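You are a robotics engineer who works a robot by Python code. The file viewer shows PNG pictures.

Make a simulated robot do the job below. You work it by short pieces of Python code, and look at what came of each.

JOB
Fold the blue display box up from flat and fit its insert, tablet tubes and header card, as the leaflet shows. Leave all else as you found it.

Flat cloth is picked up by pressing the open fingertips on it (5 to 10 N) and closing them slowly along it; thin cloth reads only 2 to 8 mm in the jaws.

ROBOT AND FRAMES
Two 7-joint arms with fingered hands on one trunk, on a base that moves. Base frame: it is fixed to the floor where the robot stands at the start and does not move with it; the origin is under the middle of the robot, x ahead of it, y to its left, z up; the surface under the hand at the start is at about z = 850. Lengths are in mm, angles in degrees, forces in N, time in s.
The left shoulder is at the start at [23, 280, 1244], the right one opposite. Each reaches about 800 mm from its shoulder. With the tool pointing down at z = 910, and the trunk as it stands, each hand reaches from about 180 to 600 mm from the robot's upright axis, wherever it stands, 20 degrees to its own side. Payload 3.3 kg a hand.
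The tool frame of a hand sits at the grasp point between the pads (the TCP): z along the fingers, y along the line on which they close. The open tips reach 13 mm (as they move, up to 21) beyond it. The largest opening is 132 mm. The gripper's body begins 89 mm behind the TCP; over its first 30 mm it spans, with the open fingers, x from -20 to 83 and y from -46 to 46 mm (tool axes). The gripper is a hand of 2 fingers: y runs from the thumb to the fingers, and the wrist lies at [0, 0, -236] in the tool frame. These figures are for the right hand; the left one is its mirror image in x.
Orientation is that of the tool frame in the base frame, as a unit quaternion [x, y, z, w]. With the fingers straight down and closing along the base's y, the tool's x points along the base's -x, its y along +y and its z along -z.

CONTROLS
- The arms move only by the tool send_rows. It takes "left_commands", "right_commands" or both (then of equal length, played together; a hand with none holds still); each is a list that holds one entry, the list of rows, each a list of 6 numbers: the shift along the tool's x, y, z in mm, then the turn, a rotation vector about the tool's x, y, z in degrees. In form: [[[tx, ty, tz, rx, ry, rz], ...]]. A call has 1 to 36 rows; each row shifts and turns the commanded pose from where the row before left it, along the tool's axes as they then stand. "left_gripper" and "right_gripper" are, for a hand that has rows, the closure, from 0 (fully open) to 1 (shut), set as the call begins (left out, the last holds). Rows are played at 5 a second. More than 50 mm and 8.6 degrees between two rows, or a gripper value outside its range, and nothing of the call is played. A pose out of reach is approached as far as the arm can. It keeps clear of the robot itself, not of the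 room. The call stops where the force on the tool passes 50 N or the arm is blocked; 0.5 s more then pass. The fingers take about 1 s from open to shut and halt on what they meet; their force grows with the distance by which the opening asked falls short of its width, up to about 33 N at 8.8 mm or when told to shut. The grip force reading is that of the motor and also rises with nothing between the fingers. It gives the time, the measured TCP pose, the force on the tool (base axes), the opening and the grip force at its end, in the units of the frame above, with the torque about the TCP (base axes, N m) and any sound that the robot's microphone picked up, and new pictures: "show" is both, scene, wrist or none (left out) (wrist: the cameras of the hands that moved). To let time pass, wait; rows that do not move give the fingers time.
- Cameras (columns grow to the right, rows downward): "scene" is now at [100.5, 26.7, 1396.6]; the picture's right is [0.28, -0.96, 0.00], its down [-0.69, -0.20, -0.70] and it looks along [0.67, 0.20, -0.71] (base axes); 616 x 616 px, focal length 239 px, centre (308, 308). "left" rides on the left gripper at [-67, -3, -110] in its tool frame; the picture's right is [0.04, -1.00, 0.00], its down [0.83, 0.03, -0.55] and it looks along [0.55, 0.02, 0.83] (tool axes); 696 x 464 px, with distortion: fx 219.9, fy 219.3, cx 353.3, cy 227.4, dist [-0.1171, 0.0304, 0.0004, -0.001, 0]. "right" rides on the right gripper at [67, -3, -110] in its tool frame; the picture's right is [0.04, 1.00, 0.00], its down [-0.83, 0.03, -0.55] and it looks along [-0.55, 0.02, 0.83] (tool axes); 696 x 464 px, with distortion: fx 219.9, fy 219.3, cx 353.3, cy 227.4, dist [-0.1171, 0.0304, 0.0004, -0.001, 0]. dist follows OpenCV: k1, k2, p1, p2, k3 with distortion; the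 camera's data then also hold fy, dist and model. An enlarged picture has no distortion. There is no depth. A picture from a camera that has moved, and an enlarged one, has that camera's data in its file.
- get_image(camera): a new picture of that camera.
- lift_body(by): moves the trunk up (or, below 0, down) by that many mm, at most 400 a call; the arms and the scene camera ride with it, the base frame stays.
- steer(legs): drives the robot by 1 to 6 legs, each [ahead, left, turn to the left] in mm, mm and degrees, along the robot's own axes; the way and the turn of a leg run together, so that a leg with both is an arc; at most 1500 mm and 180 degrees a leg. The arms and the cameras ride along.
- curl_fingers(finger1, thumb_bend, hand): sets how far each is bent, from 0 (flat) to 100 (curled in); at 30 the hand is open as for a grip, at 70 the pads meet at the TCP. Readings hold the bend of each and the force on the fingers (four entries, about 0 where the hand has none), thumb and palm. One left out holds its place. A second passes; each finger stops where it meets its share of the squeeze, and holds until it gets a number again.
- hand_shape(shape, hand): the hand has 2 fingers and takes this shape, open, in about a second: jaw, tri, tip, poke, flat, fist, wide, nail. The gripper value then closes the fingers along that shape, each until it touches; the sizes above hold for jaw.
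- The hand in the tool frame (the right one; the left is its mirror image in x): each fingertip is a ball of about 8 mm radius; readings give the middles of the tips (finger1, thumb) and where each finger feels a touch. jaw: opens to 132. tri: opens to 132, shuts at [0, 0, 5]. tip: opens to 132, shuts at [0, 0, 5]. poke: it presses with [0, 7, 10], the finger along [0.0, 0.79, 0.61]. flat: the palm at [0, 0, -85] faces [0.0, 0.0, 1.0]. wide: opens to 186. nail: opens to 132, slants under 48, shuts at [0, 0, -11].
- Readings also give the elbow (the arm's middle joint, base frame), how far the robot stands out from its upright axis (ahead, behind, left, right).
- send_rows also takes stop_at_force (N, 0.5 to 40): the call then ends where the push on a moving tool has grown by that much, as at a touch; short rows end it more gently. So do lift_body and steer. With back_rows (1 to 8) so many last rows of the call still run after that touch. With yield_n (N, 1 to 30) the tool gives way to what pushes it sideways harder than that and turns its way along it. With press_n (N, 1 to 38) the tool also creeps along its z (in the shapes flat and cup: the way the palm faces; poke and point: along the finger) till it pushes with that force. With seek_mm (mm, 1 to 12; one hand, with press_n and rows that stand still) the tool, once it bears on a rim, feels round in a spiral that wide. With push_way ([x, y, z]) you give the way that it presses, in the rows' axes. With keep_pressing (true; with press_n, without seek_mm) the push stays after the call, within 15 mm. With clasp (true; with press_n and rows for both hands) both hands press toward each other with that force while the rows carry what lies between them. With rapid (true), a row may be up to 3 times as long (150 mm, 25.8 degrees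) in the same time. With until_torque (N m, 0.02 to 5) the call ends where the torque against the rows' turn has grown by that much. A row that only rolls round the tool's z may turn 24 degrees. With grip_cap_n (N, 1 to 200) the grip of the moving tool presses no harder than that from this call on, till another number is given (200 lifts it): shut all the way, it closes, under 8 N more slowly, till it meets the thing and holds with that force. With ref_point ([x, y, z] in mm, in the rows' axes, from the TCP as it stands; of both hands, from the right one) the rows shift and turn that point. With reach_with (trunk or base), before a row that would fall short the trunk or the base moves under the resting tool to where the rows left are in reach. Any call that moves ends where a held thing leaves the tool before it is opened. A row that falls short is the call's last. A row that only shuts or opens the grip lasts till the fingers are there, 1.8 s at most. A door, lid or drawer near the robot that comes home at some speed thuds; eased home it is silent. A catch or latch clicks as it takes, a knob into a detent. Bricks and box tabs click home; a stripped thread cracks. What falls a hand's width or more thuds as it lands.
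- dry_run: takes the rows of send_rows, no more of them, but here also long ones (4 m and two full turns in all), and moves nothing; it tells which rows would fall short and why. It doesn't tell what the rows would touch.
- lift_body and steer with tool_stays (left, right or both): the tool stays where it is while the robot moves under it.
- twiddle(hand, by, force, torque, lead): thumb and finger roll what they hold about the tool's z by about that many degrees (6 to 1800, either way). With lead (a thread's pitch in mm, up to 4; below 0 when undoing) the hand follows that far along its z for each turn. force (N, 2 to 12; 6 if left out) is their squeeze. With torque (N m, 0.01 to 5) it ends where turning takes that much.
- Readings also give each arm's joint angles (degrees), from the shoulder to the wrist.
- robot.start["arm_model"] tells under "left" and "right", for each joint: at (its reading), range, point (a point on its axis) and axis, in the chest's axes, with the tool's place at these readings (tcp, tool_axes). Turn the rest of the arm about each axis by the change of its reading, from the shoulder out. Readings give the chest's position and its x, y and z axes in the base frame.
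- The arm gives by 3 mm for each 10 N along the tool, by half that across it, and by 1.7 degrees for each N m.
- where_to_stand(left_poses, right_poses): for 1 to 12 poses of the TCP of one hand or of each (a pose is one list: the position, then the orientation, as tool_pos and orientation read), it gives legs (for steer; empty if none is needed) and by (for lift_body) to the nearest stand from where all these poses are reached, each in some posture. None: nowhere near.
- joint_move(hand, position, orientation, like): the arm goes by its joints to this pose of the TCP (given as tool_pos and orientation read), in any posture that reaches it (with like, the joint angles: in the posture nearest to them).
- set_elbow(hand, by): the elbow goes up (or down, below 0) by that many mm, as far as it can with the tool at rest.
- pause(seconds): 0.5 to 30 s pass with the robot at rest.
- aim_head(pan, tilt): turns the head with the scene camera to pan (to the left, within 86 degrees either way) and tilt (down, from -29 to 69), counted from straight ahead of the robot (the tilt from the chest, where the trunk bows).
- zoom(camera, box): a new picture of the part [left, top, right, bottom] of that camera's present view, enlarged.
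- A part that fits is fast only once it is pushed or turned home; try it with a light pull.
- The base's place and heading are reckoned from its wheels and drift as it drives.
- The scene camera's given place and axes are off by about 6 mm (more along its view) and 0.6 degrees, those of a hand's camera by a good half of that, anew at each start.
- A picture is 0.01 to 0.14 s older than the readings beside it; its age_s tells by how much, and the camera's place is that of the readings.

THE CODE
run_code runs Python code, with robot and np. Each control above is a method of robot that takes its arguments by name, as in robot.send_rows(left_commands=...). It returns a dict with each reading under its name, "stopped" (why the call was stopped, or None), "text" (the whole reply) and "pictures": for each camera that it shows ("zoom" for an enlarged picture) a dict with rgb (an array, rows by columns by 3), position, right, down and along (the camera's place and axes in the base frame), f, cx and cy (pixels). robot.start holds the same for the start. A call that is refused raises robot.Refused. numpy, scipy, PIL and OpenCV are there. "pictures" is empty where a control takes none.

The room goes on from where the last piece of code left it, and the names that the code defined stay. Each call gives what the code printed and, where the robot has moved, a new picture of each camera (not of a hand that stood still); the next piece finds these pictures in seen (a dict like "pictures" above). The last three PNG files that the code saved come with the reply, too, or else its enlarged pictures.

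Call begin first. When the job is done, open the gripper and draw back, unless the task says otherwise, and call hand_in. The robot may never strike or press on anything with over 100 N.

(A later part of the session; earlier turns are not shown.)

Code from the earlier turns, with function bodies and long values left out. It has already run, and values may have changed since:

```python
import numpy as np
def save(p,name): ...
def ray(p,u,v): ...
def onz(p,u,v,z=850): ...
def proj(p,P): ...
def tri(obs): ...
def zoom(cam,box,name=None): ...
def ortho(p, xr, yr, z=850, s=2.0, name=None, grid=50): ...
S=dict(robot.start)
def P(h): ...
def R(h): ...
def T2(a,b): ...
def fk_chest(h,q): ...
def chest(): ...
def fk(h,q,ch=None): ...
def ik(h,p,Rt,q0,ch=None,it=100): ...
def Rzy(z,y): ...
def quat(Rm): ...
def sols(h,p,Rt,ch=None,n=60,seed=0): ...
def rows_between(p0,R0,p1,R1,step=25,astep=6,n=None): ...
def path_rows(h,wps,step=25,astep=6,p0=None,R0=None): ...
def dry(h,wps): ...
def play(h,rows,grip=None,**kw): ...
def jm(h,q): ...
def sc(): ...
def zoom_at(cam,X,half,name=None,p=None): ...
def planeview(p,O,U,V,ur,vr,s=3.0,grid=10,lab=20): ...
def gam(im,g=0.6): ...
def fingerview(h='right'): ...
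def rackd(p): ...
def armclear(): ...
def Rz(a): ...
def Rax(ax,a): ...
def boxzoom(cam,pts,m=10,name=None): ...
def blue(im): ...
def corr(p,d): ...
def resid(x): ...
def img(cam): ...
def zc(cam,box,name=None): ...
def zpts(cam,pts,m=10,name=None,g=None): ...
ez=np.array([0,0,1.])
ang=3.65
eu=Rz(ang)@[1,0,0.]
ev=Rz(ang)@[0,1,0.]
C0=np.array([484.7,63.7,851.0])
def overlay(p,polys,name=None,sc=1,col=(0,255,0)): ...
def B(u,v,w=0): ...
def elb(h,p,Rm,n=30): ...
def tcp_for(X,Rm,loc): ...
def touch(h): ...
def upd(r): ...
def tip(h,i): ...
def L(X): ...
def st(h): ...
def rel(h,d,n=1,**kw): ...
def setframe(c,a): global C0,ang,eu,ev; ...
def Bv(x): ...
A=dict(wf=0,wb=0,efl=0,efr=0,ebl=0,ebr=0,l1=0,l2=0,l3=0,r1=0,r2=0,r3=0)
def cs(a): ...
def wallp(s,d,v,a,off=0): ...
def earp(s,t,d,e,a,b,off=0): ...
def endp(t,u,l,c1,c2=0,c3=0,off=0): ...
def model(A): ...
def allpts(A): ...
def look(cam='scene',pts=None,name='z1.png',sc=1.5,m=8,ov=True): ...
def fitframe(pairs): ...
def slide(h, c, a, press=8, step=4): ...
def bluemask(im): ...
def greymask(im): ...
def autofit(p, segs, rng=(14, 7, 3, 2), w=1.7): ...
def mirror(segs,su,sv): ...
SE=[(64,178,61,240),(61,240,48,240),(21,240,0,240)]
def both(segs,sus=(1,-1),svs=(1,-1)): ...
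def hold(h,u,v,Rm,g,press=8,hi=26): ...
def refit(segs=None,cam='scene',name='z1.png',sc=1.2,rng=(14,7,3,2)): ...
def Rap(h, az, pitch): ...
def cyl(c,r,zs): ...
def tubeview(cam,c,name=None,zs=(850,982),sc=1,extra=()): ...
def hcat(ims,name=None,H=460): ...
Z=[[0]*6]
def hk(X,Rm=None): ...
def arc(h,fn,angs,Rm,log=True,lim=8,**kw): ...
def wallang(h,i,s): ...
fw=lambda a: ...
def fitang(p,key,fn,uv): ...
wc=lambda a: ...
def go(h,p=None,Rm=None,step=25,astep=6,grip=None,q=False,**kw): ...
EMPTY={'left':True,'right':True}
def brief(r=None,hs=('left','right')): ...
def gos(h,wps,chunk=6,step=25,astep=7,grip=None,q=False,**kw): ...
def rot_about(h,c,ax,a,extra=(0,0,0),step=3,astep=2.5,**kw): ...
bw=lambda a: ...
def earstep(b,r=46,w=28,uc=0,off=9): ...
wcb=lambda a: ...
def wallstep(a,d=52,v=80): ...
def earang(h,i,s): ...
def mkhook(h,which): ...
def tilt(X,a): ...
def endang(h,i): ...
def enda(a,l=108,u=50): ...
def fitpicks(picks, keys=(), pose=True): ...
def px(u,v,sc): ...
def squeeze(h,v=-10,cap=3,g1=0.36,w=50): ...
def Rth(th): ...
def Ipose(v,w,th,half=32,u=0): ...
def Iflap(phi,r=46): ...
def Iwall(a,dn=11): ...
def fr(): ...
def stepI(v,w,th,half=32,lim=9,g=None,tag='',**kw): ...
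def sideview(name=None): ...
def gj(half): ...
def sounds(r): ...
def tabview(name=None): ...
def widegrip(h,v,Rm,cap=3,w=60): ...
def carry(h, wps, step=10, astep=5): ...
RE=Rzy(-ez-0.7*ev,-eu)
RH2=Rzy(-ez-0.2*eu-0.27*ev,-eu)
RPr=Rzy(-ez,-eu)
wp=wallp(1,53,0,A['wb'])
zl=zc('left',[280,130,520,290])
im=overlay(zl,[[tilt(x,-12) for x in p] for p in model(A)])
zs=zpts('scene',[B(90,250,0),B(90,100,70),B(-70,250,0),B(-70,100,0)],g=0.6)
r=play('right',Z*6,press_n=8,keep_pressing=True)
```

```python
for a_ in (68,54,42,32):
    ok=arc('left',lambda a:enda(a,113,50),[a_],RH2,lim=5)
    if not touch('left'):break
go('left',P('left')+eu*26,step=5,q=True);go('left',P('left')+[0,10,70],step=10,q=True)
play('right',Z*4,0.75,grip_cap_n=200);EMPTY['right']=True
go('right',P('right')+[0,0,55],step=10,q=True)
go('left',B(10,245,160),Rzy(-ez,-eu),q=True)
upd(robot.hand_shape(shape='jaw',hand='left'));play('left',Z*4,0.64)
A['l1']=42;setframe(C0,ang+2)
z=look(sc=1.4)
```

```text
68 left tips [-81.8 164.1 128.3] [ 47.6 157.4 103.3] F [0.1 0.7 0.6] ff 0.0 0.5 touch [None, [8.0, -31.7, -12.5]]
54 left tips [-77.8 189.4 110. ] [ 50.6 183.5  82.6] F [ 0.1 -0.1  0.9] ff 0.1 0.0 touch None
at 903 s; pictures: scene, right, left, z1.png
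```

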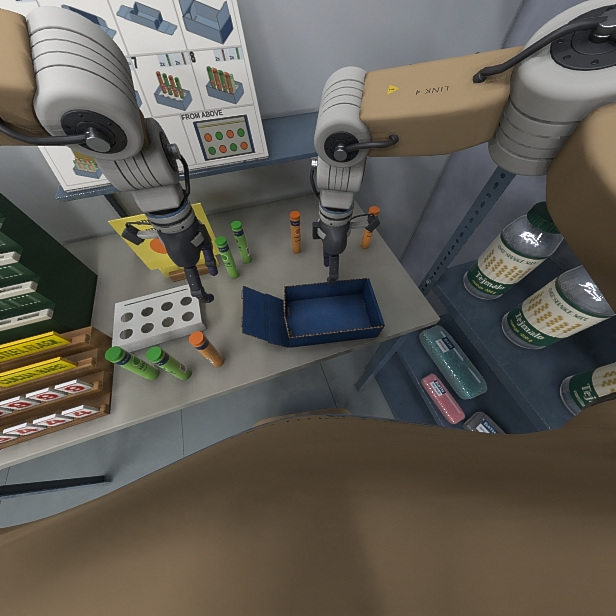

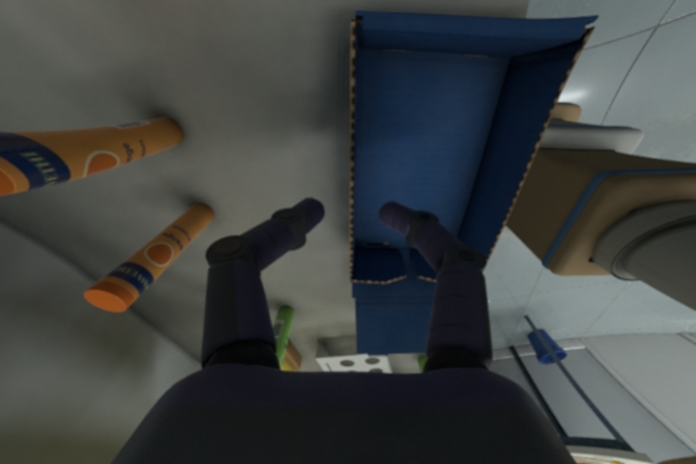

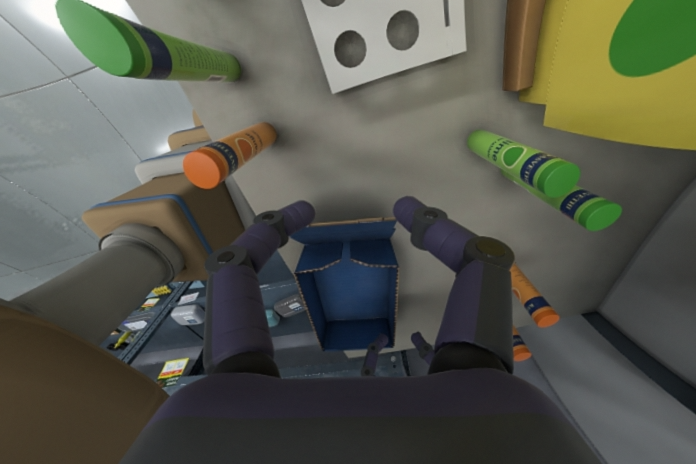

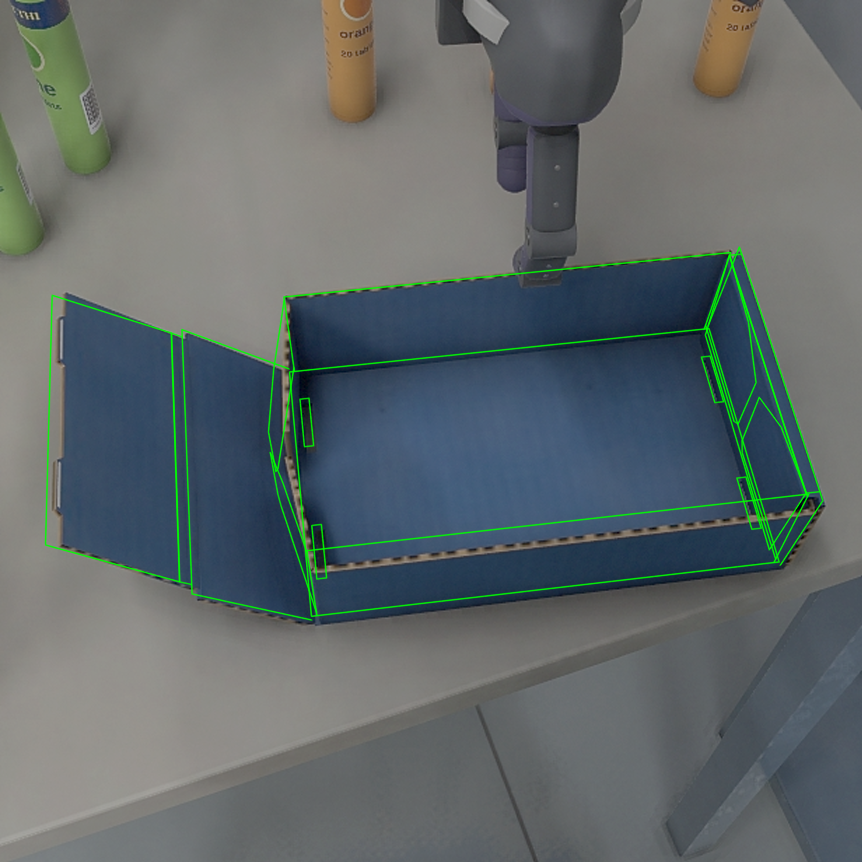

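```python
import inspect
z=look('scene',name='z1.png',sc=1.4)
a=img('left');b=img('right');s=img('scene')
hcat([gam(a['rgb']),gam(b['rgb'])],'z2.png',H=464)
save(s,'z3.png')
st('left');st('right')
```

```text
left tips [-12.6 247.2 156.7] [ 50.7 245.  158.2] F [ 0.5 -0.1 -0.9] ff 0.0 0.0 touch None
right tips [ 42.2  -2.  102.9] [ 91.4  -4.2 103.9] F [-0.2  0.6 -0.4] ff 0.1 0.0 touch None
at 903 s; pictures: z1.png, z2.png, z3.png
```

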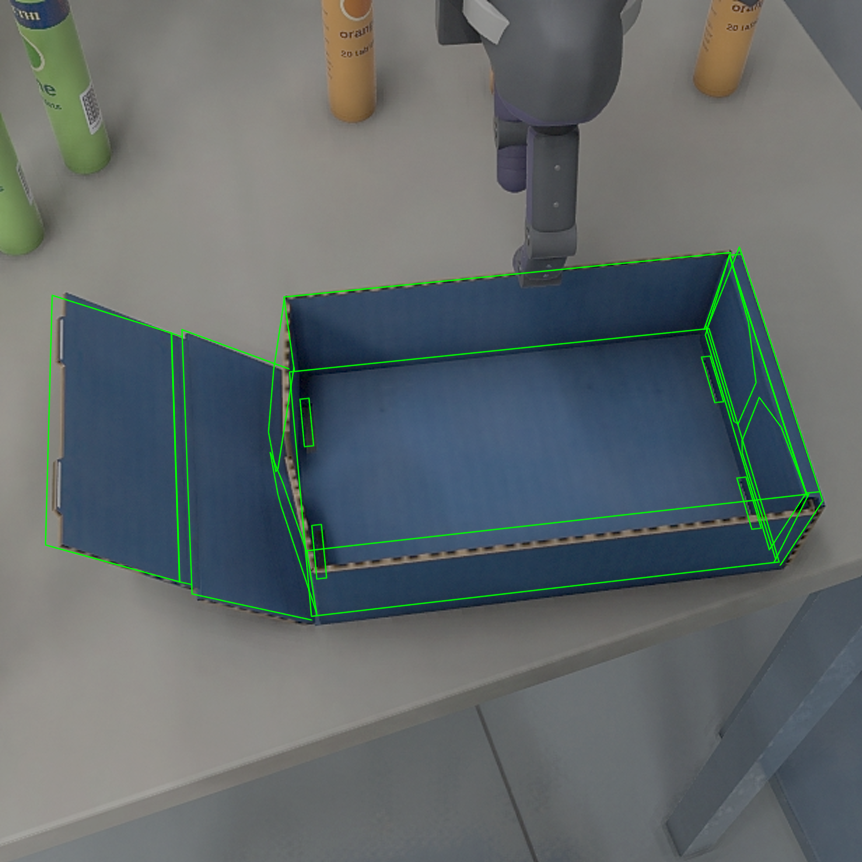

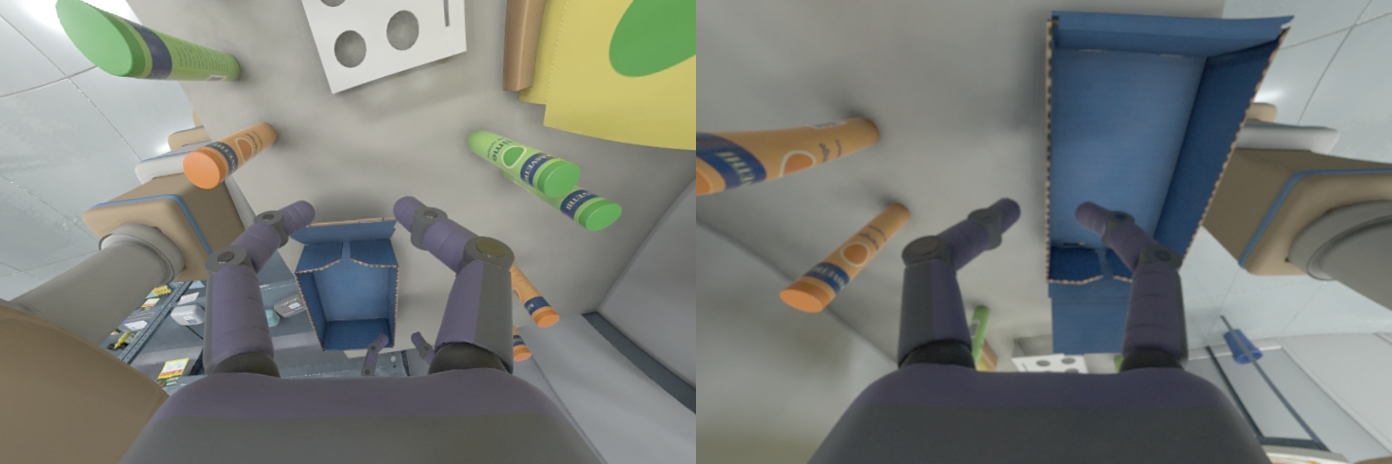

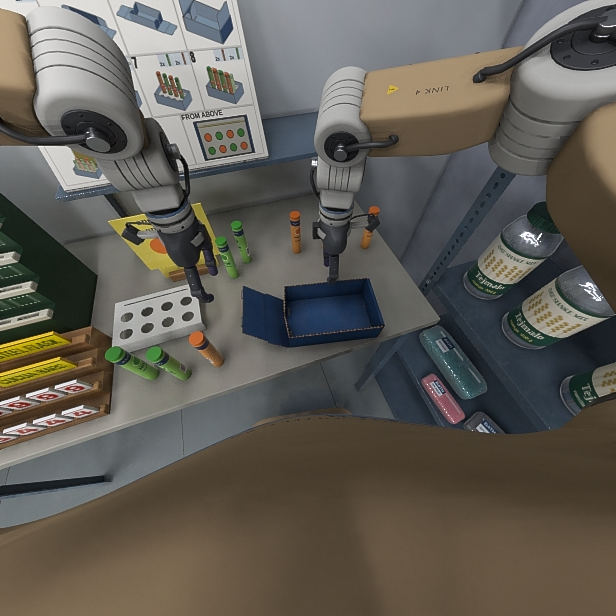

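```python
sc=1.4
pk=[(z,px(66,294,sc),lambda A:endp(1,61,131.5,A['l1'],0,0)),
(z,px(63,546,sc),lambda A:endp(1,-61,131.5,A['l1'],0,0)),
(z,px(197,599,sc),lambda A:endp(1,-68.3,64,A['l1'],0,0)),
(z,px(318,624,sc),lambda A:wallp(-1,0,106,A['wf'])),
(z,px(315,571,sc),lambda A:wallp(-1,63.5,106,A['wf'])),
(z,px(287,298,sc),lambda A:wallp(1,63.5,106,A['wb'])),
(z,px(731,252,sc),lambda A:wallp(1,63.5,-106,A['wb'])),
(z,px(780,568,sc),lambda A:wallp(-1,0,-106,A['wf']))]
fitpicks(pk,('l1','wf','wb'))
gos('right',[(B(0,-30,110),Rzy(-ez,-ev))],grip=0.8,chunk=5,astep=8)
go('right',B(0,-30,45),q=True)
hold('right',0,-30,Rzy(-ez,-ev),0.8,press=22)
z=look('scene',name='z1.png',sc=1.4)
```

```text
[408.4  26.  851. ] -1.18 {'l1': 45.8, 'wf': 87.2, 'wb': 87.3} res [0.7 0.8 1.9 1.2 1.2 0.6 0.6 0.7]
right t 907.4 p [407.6  -4.8 962.3] z [0.0, 0.0, -1.0] y [-0.03, -1.0, -0.0] F [0.1, 0.3, -1.1] w 25.9 gf 0.0
   elbow [330.9, -177.1, 1356.0] rack 107 q [116.2, 10.8, -120.6, 104.9, -59.2, 17.5, -86.4]
right tips [  0.6 -42.9  11.7] [  0.7 -12.5  12. ] F [-0.3  0.1 18.6] ff 3.3 15.4 touch [[-1.4, 11.8, 12.3], [-0.7, -16.9, 12.5]]
rack 120.753
at 913 s; pictures: scene, right, z1.png
```

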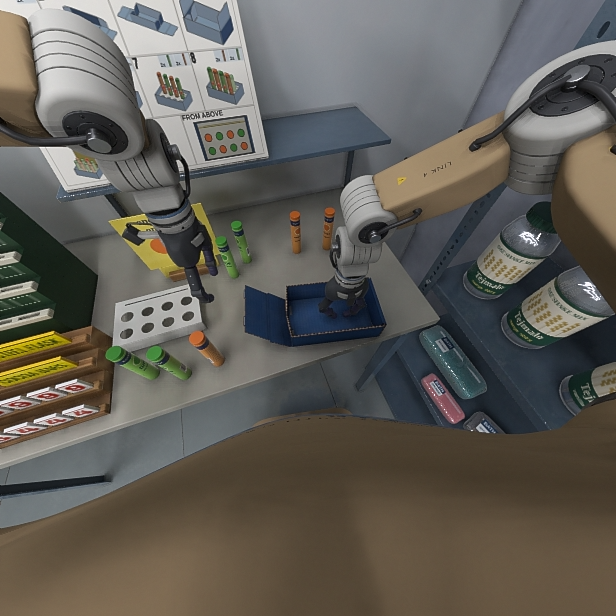

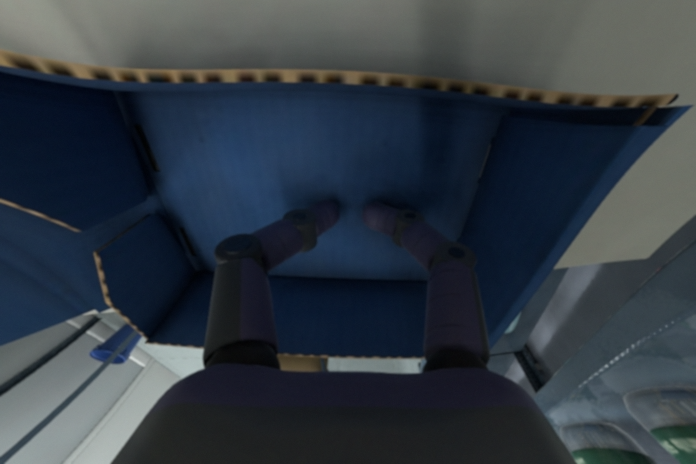

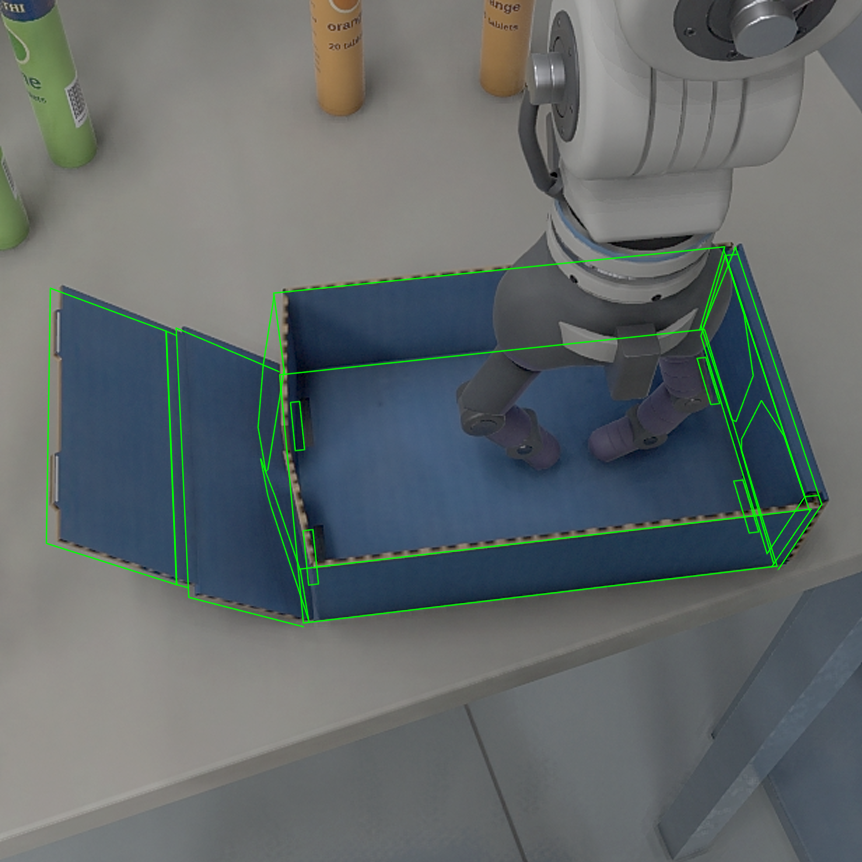

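```python
pk=[(z,px(62,287,sc),lambda A:endp(1,61,131.5,A['l1'],0,0)),
(z,px(59,541,sc),lambda A:endp(1,-61,131.5,A['l1'],0,0)),
(z,px(194,596,sc),lambda A:endp(1,-68.3,64,A['l1'],0,0)),
(z,px(317,620,sc),lambda A:wallp(-1,0,106,A['wf'])),
(z,px(314,567,sc),lambda A:wallp(-1,63.5,106,A['wf'])),
(z,px(286,291,sc),lambda A:wallp(1,63.5,106,A['wb'])),
(z,px(733,246,sc),lambda A:wallp(1,63.5,-106,A['wb'])),
(z,px(781,564,sc),lambda A:wallp(-1,0,-106,A['wf']))]
fitpicks(pk,('l1','wf','wb'))
A['efl']=A['ebl']=85
print(Ipose(225,120,30),Ipose(225,86,30),Iwall(46))
gos('left',[(B(0,240,160),Rzy(-ez,ev))],grip=0.64)
gos('left',[Ipose(225,120,30)])
sideview('z1.png');st('left')
```

```text
[408.5  21.2 851. ] -1.29 {'l1': 45.5, 'wf': 86.8, 'wb': 87.4} res [0.7 0.7 2.1 0.8 1.1 1.  0.7 0.5]
(array([414.2, 276.3, 959.3]), array([[-1. ,  0. , -0. ],
       [ 0. ,  0.9, -0.5],
       [ 0. , -0.5, -0.9]])) (array([414.2, 276.3, 925.3]), array([[-1. ,  0. , -0. ],
       [ 0. ,  0.9, -0.5],
       [ 0. , -0.5, -0.9]])) (np.float64(211.84757571535812), np.float64(84.59318374453262))
left t 917.0 p [ 414.2  262.1 1011.2] z [0.0, -0.0, -1.0] y [0.02, 1.0, -0.0] F [-0.6, -0.4, -0.1] w 47.9 gf 0.0
   elbow [310.2, 430.4, 1394.0] rack 120 q [125.4, 8.3, -123.0, 102.8, -55.9, 27.2, -88.2]
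left t 918.5 p [412.4 278.  959.1] z [-0.02, -0.5, -0.87] y [0.02, 0.87, -0.5] F [0.0, 0.0, -0.3] w 48.0 gf 0.1
   elbow [295.1, 572.4, 1312.0] rack 120 q [110.7, 38.1, -125.3, 110.4, -34.8, 17.1, -105.9]
left tips [ -1.2 281.7  87.6] [ -1.3 226.6 121.2] F [ 0.   0.  -0.3] ff 0.0 0.0 touch None
at 918 s; pictures: scene, left, z1.png
```

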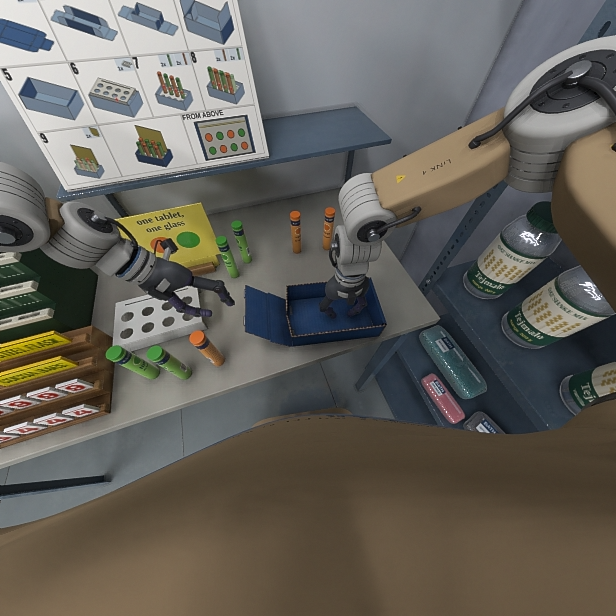

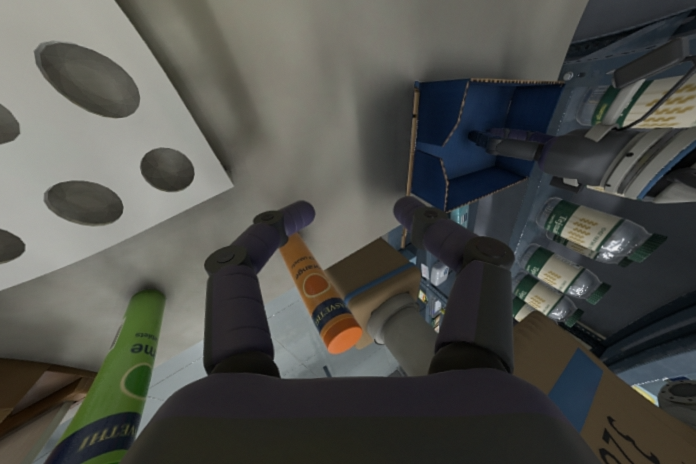

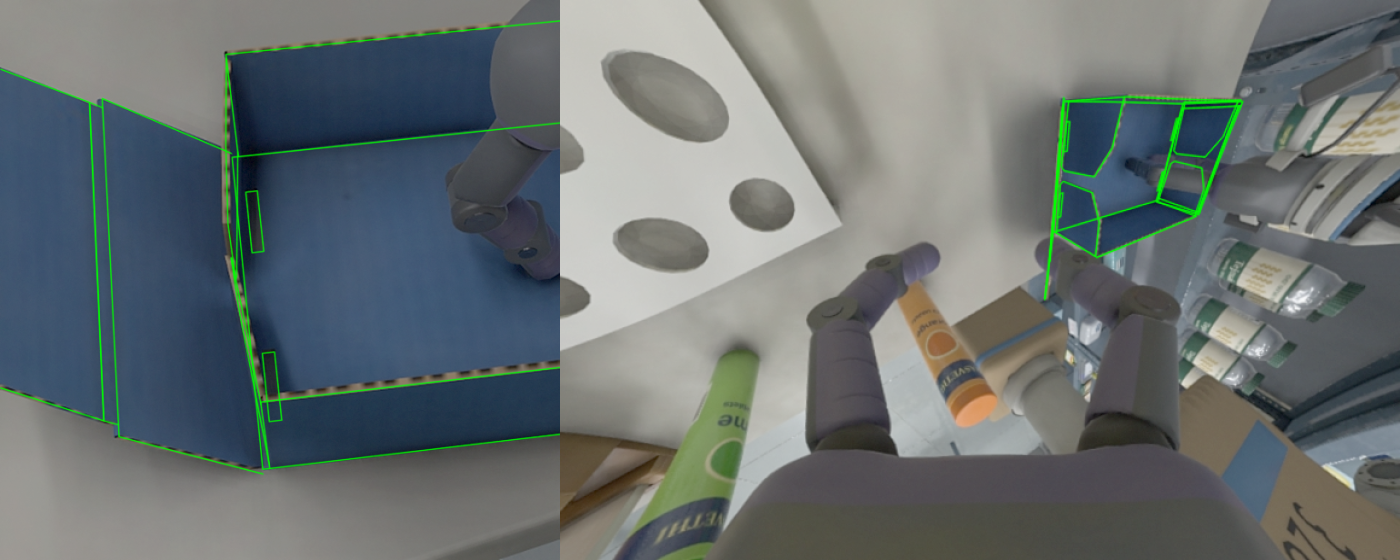

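```python
gos('left',[Ipose(225,86,30)],step=12,q=True);st('left')
ok=True
for a in (46,58,70,82,90):
    ok=stepI(*Iwall(a),30,tag='a%d'%a)
    if not ok:break
if ok:
    for f,th in ((15,30),(30,29),(45,28),(60,26)):
        ok=stepI(*Iflap(f,48),th,tag='f%d'%f)
        if not ok:break
A['l1']=90;A['l2']=30;A['l3']=30
sideview('z1.png');st('right')
```

```text
left tips [  2.8 278.7  54.1] [  2.5 223.6  87.8] F [ 0.5  0.3 -0.2] ff 0.1 0.1 touch None
a46 left tips [  0.2 266.4  53.7] [ -0.1 211.4  87.4] F [-0.1 -0.2 -0.3] ff 0.0 0.0 touch None
a58 left tips [  1.1 245.   68.3] [  0.7 190.  102. ] F [0.5 0.8 0.3] ff 0.1 0.1 touch None
a70 left tips [  0.5 220.1  83. ] [ -0.4 164.7 115.2] F [ 0.3  1.2 -0.3] ff 0.0 0.5 touch [None, [0.0, -42.1, 3.1]]
a82 left tips [  0.6 195.5  87.1] [  0.1 138.9 119.2] F [-0.1  0.6  0.5] ff 0.1 0.6 touch [None, [-0.3, -40.2, 7.9]]
a90 left tips [  0.5 175.2  88. ] [ -0.7 120.  121. ] F [-0.   1.7 -0.2] ff 0.0 0.8 touch [None, [0.0, -39.6, 9.1]]
f15 left tips [  2.1 159.2  87.6] [  1.6 105.8 119.9] F [-0.2  1.1  0. ] ff 0.1 1.3 touch [None, [-5.2, -35.2, 14.0]]
f30 left tips [  0.1 147.1  86.6] [ -0.9  92.  117.9] F [-0.6  2.3 -0.3] ff 0.0 1.9 touch [None, [-1.7, -34.2, 14.4]]
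f45 left tips [  1.  133.1  80. ] [ -0.1  77.3 110.2] F [-0.7  2.8  1. ] ff 0.0 2.1 touch [None, [-1.8, -35.8, 13.9]]
f60 left tips [ -0.7 126.8  74.7] [ -1.1  69.5 103.7] F [0.6 1.  1.2] ff 0.1 2.1 touch [None, [0.5, -37.1, 14.5]]
right tips [  1.9 -42.9   9.7] [ 2.7 -1.5 10.2] F [-0.3 -1.7 21.9] ff 9.8 12.0 touch [[-1.2, 17.9, 12.9], [-0.7, -25.4, 13.3]]
at 932 s; pictures: scene, left, z1.png
```

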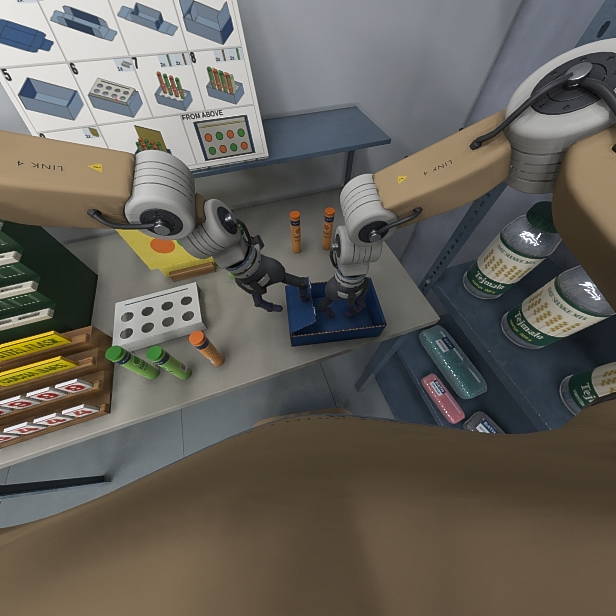

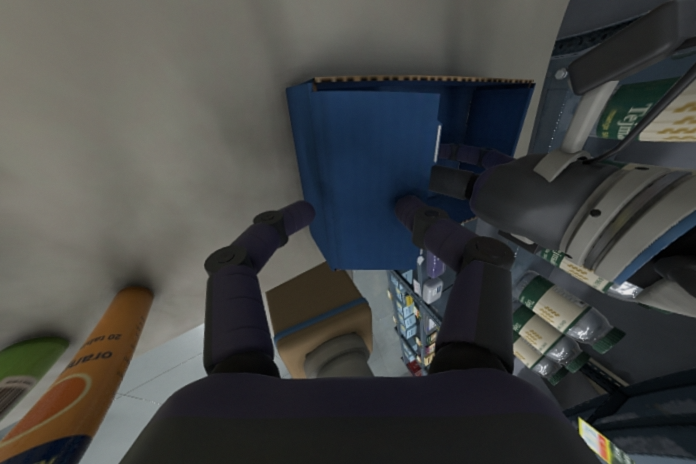

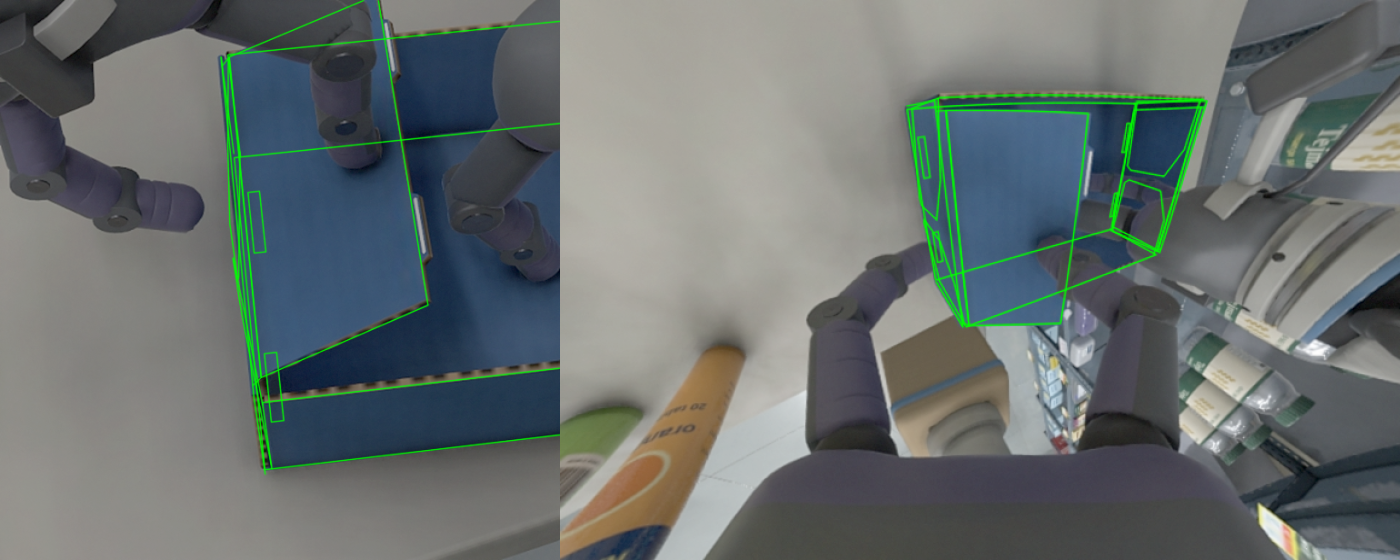

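```python
for f,th in ((75,25),(90,22),(105,16),(120,10)):
    ok=stepI(*Iflap(f,46),th,tag='f%d'%f)
    if not ok:break
A['l2']=60;A['l3']=60
sideview('z1.png');st('right')
```

```text
f75 left tips [  2.4 119.4  62.9] [ 2.  61.6 91. ] F [ 0.5 -0.3  2.7] ff 0.0 1.8 touch [None, [-0.8, -37.6, 14.6]]
f90 left tips [ -0.2 117.2  53.4] [-0.8 58.2 76.8] F [ 1.3 -0.7  2.6] ff 0.0 1.8 touch [None, [1.2, -33.4, 12.4]]
f105 left tips [  2.1 118.   48.7] [ 1.4 56.9 65.9] F [-1.1 -0.2  1.6] ff 0.0 1.8 touch [None, [-0.6, -28.3, 11.5]]
f120 left tips [  0.4 121.2  42. ] [ 0.  58.6 52.5] F [ 0.8 -0.2  2.9] ff 0.1 1.7 touch [None, [0.1, -27.3, 10.3]]
right tips [  2.3 -44.   11. ] [ 1.7 -2.  10.6] F [-0.1  2.3 22.7] ff 9.2 13.0 touch [[-1.4, 19.0, 13.6], [-0.6, -22.8, 13.3]]
at 936 s; pictures: scene, left, z1.png
```

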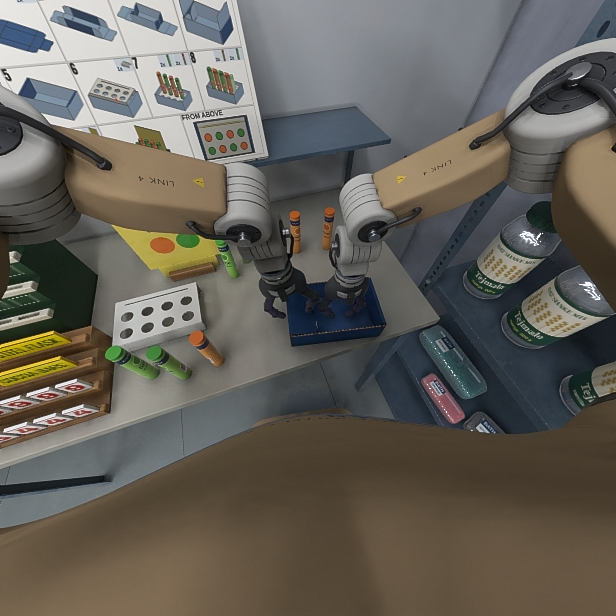

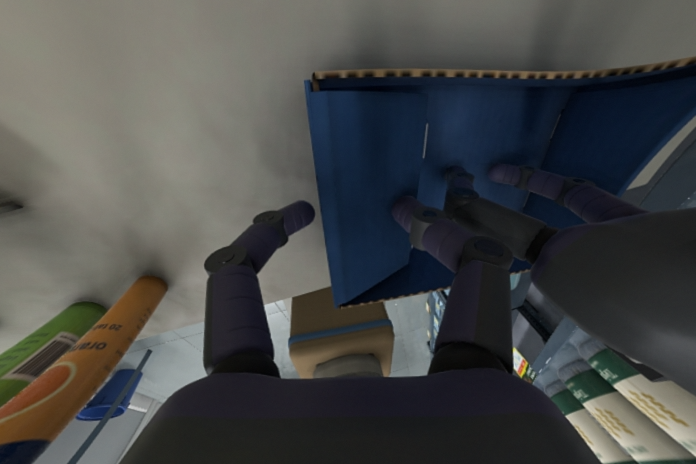

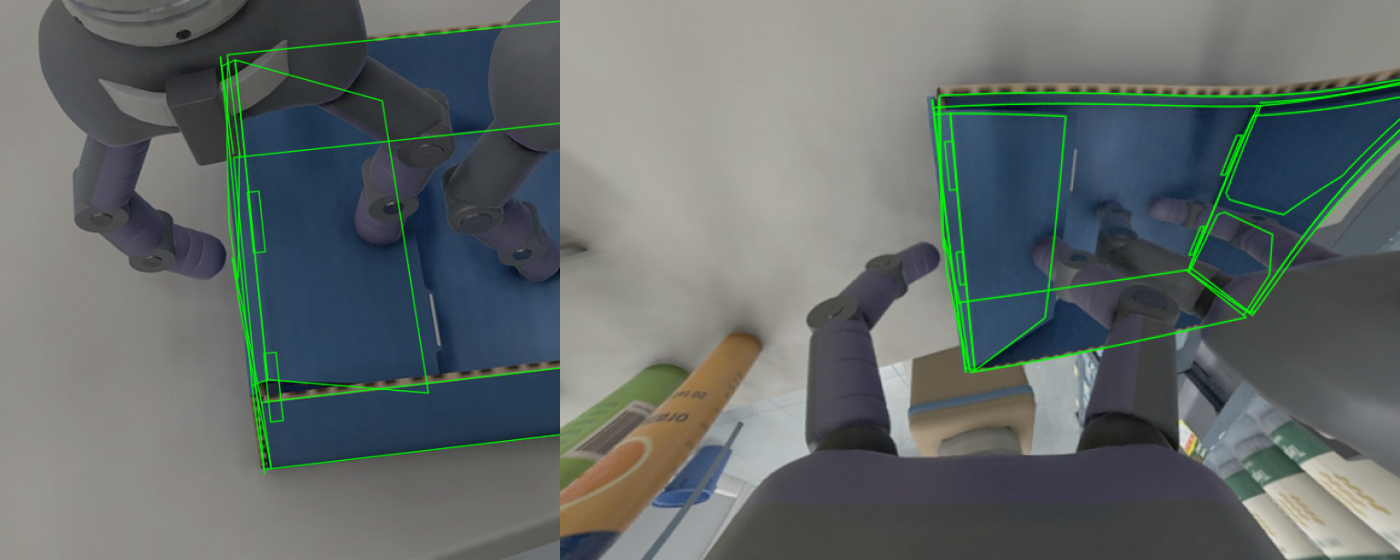

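```python
for f,r_,th in ((135,45,5),(148,42,2),(160,39,0),(170,37,0)):
    v,w=Iflap(f,r_);half=(119-v)/2
    r=go('left',*Ipose(v,w,th,half),step=5,astep=3,grip=gj(half),grip_cap_n=5,q=True);play('left',Z*2);print(f,end=' ');st('left');sounds(r)
    if np.linalg.norm(S['left_force'])>10: break
tabview('z1.png');st('right');print(L(P('left')))
```

```text
135 left tips [  0.  116.9  37.7] [ 1.2 64.5 40.9] F [-0.5 -1.6  1.4] ff 0.2 2.5 touch [None, [0.1, -21.9, 9.1]]
148 left tips [  1.2 116.8  33.2] [ 0.5 72.9 35. ] F [-1.  -2.   1.4] ff 0.0 2.5 touch [None, [0.2, -17.1, 8.8]]
160 left tips [  2.  115.9  32.1] [ 1.6 80.4 32.1] F [-0.8 -1.4  0.2] ff 1.4 2.9 touch [[0.5, 8.3, 4.8], [-0.4, -14.3, 6.8]]
170 left tips [  0.3 117.3  32.9] [-0.3 81.8 32.1] F [ 1.9 -5.3  2.3] ff 1.7 7.0 touch [[0.2, 7.2, 3.6], [0.1, -15.0, 6.7]]
right tips [  0.9 -45.1  10.3] [ 0.  -0.2 10.6] F [ 0.5  4.6 21.9] ff 13.4 9.0 touch [[-1.7, 22.2, 14.1], [-1.1, -25.3, 14.7]]
[  0.3 103.   36.9]
at 945 s; pictures: scene, left, z1.png
```

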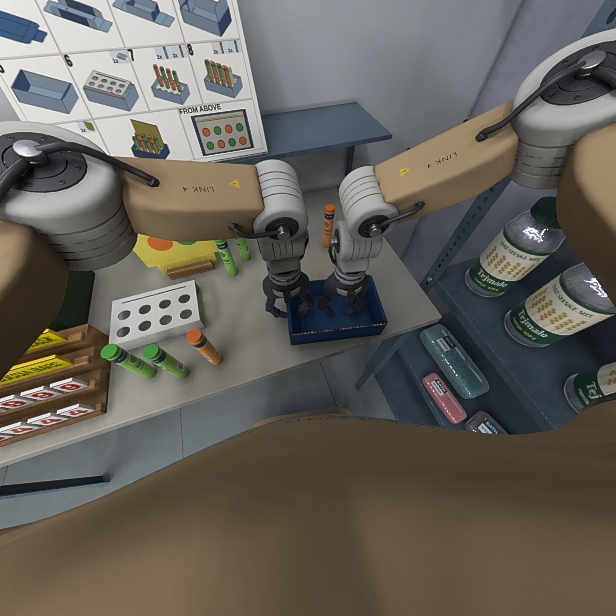

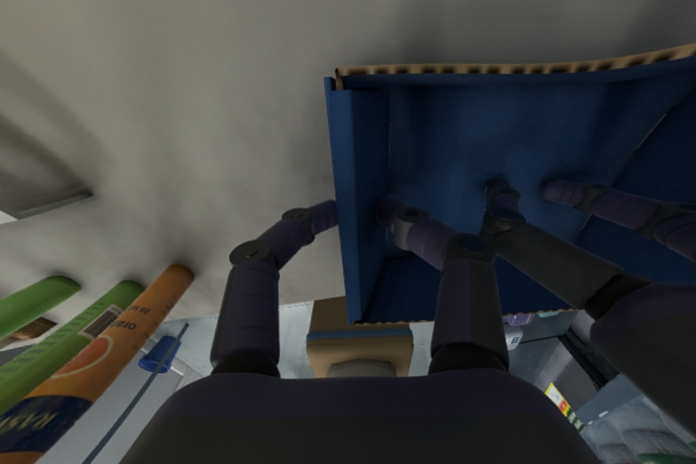

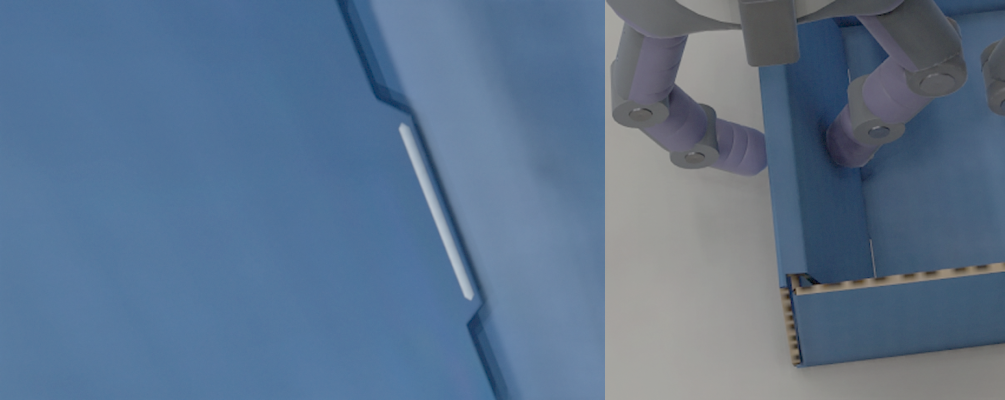

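```python
EMPTY['left']=True
r=go('left',B(0,104.5,37),Rth(0),step=2,q=True,grip=1.0,grip_cap_n=10);r=play('left',Z*4);sounds(r);st('left');print(S['left_opening'] if 'left_opening' in S else [k for k in S if 'left' in k])
r=play('left',Z*3,1.0,grip_cap_n=14);sounds(r);st('left');brief(None,['left'])
```

```text
left tips [  1.1 116.2  32.6] [ 0.2 83.1 32.6] F [ 1.5 -5.8  2. ] ff 5.0 11.5 touch [[0.2, 6.2, 3.3], [-0.5, -13.5, 6.0]]
['left_tool_pos', 'left_orientation', 'left_force', 'left_wrist_torque', 'left_grip_width', 'left_finger_force', 'left_shape', 'left_bend', 'left_finger forces', 'left_fingertips', 'left_joint angles', 'left_elbow', 'trunk travel left (down, up)', "left joints allow a turn about the tool's z of", 'left_mean force', 'left hand out of reach, approached as far as the arm can', 'left_touch', 'stopped in row 13 (left hand)', 'stopped in row 11 (left hand)', 'stopped in row 14 (left hand)', 'left_still pressing with', 'stopped in row 1 (left hand)', 'stopped in row 7 (left hand)', 'stopped in row 3 (left hand)', 'stopped in row 8 (left hand)', 'stopped in row 10 (left hand)']
left tips [ -0.3 115.7  32. ] [-0.7 85.3 32.4] F [ 2.7 -6.3  2. ] ff 8.2 14.3 touch [[-0.4, 6.5, 4.2], [-0.2, -13.7, 5.7]]
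left t 947.9 p [410.6 125.6 887.2] z [-0.0, 0.0, -1.0] y [0.03, 1.0, 0.0] F [2.6, -6.4, 2.0] w 19.2 gf 14.1
at 948 s; pictures: scene
```

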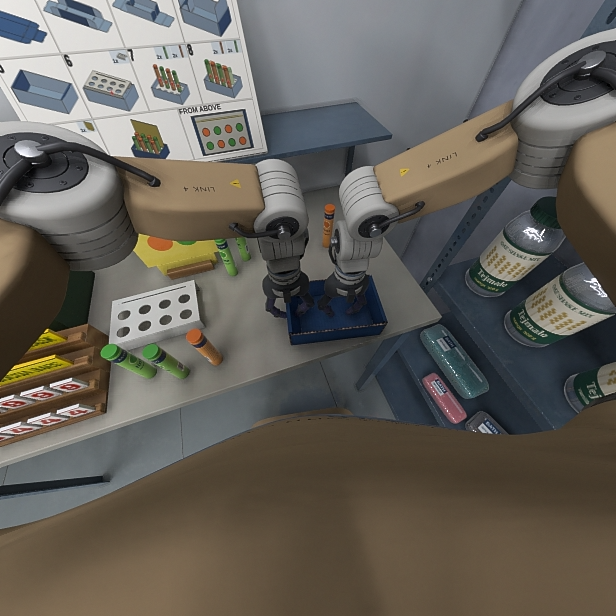

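```python
def wz(h='left'): print('w %.1f'%L(P(h))[2],'width',S[h+'_grip_width'],'gf',S[h+'_finger_force'],'F',S[h+'_force'])
for i in range(8):
    r=play('left',[[0,0,-1.5,0,0,0]]+Z*1,1.0,grip_cap_n=16 if i<2 else 20);sounds(r);wz()
    if r['stopped'] or S['left_grip_width']<12.3: print(r['stopped']);break
st('left');st('right');tabview('z1.png')
```

```text
w 36.3 width 19.7 gf 16.4 F [0.5, -5.4, 0.2]
w 37.9 width 18.7 gf 16.2 F [1.2, -5.1, 0.3]
w 38.2 width 16.8 gf 20.1 F [1.7, -3.9, -2.6]
w 37.7 width 16.0 gf 20.0 F [-0.2, -4.4, -5.6]
w 39.2 width 14.1 gf 19.9 F [0.9, -2.5, -5.4]
w 40.4 width 10.6 gf 20.4 F [0.0, -1.4, -6.6]
None
left tips [ -1.3 114.6  36.9] [-0.9 96.6 36.8] F [ 0.  -1.4 -6.6] ff 12.6 14.0 touch [[0.1, 3.3, 4.1], [0.3, -6.0, 3.8]]
right tips [  1.7 -43.   10. ] [ 0.7  0.2 10.9] F [ 0.5  2.6 24.4] ff 9.5 15.3 touch [[-1.7, 21.2, 13.2], [-1.5, -23.0, 13.6]]
at 953 s; pictures: scene, left, z1.png
```

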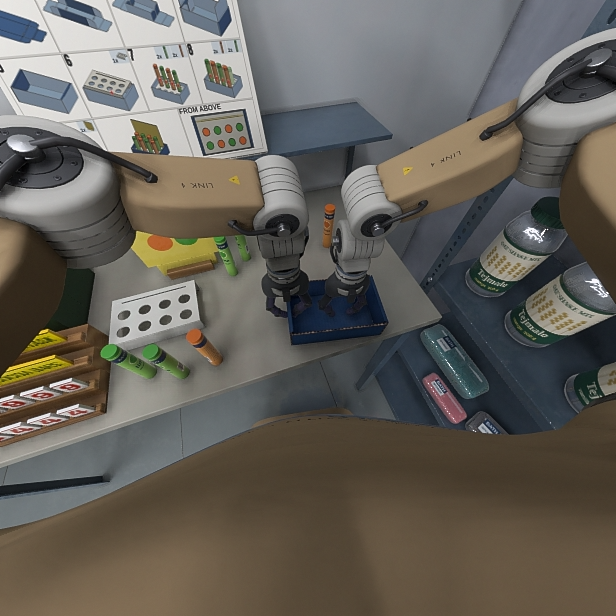

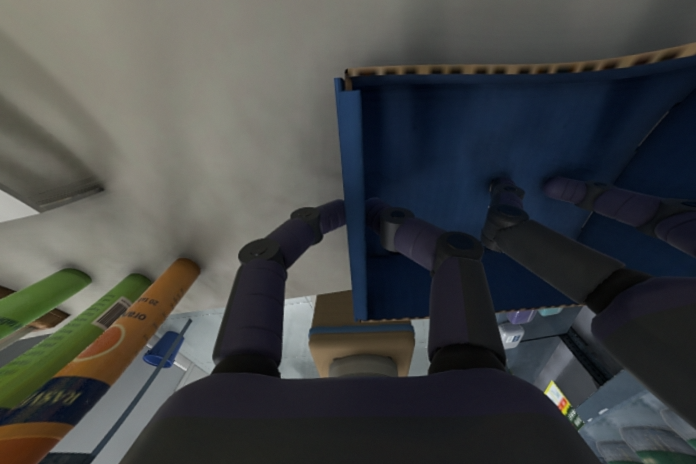

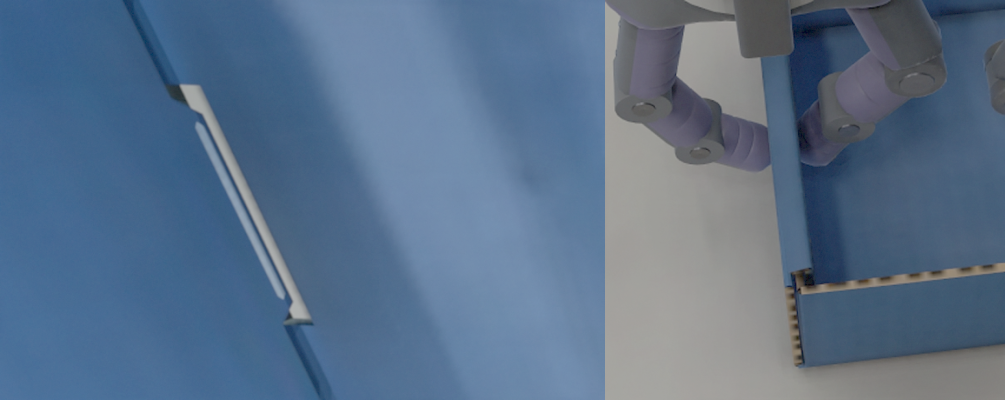

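```python
for i in range(14):
    r=play('left',[[0,0,1.4,0,0,0]]+Z*1,1.0,grip_cap_n=22);sounds(r);wz()
    if r['stopped'] or 'click' in r['text'] or S['left_force'][2]>16: print(r['stopped']);break
st('left');st('right');tabview('z1.png')
```

```text
w 40.2 width 8.6 gf 22.3 F [0.5, -1.9, -5.5]
w 38.7 width 8.5 gf 22.1 F [-0.2, 0.6, -4.8]
w 38.6 width 8.2 gf 22.1 F [-0.4, 0.4, -2.6]
w 38.5 width 7.8 gf 21.9 F [-1.0, -1.7, -0.7]
w 38.4 width 7.8 gf 22.2 F [-1.0, -2.5, 0.4]
w 38.0 width 7.8 gf 21.8 F [-1.7, -2.5, 1.2]
w 37.8 width 7.8 gf 21.6 F [-1.3, -1.8, 3.2]
w 37.7 width 8.2 gf 22.1 F [-1.1, -1.8, 7.4]
w 37.5 width 8.2 gf 21.8 F [-2.0, -1.8, 8.5]
   >> heard: click, click
w 36.3 width 8.3 gf 22.3 F [-1.4, -1.6, 13.1]
None
left tips [  0.4 116.   32.3] [ 0.6 96.6 31.8] F [-1.4 -1.6 13.1] ff 22.2 23.6 touch [[0.8, 3.3, 3.6], [-0.4, -6.2, 4.4]]
right tips [  1.3 -43.8  10.7] [ 0.7 -1.8 10.2] F [ 0.8  1.5 23. ] ff 8.8 13.4 touch [[-0.4, 20.0, 13.9], [-1.1, -24.4, 13.9]]
at 959 s; pictures: scene, left, z1.png
```

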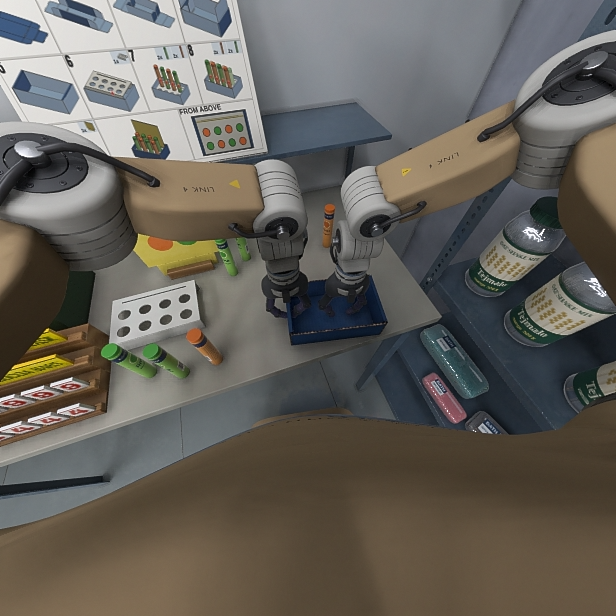

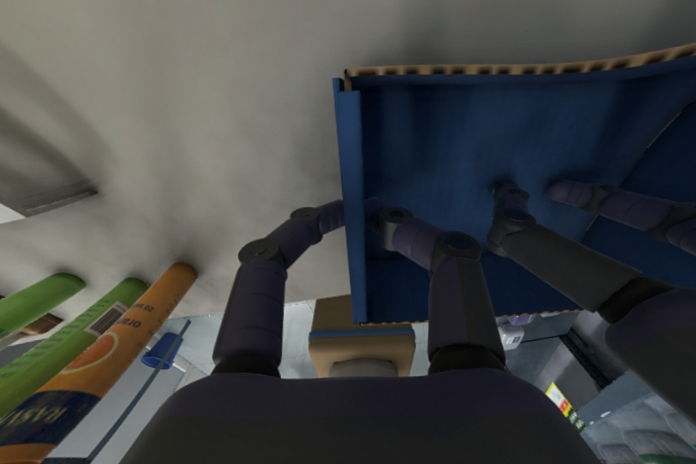

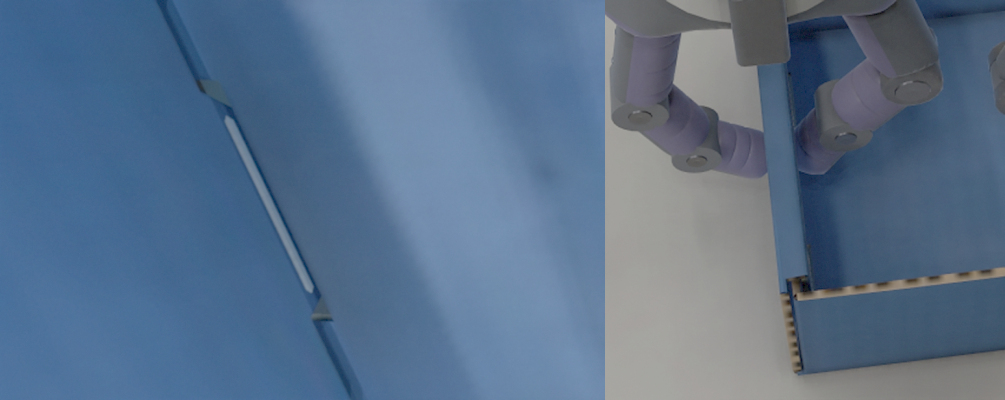

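```python
for c in (12,6,3):
    r=play('left',Z*2,1.0,grip_cap_n=c);sounds(r);wz()
r=play('left',Z*3,0.88);sounds(r);wz()
r=play('left',Z*3,0.72,grip_cap_n=200);sounds(r);wz()
go('left',B(0,108,120),Rth(0),step=12,q=True)
gos('left',[(B(0,200,170),Rzy(-ez,ev))],q=True)
r=go('right',B(0,-25,40),step=6,q=True);sounds(r)
go('right',B(0,-25,130),q=True)
A.update(l1=89,l2=91,l3=91,efl=90,ebl=90)
z=look('scene',name='z1.png',sc=1.4)
```

```text
w 36.1 width 9.2 gf 12.6 F [-2.1, -1.6, 12.2]
w 35.8 width 10.5 gf 6.0 F [-1.8, -1.4, 11.8]
w 33.4 width 10.0 gf 3.1 F [-0.9, -0.6, 4.6]
w 31.7 width 16.4 gf 0.1 F [0.1, -0.5, -0.9]
w 31.7 width 37.8 gf 0.1 F [-0.1, 0.0, 0.1]
at 972 s; pictures: scene, right, left, z1.png
```

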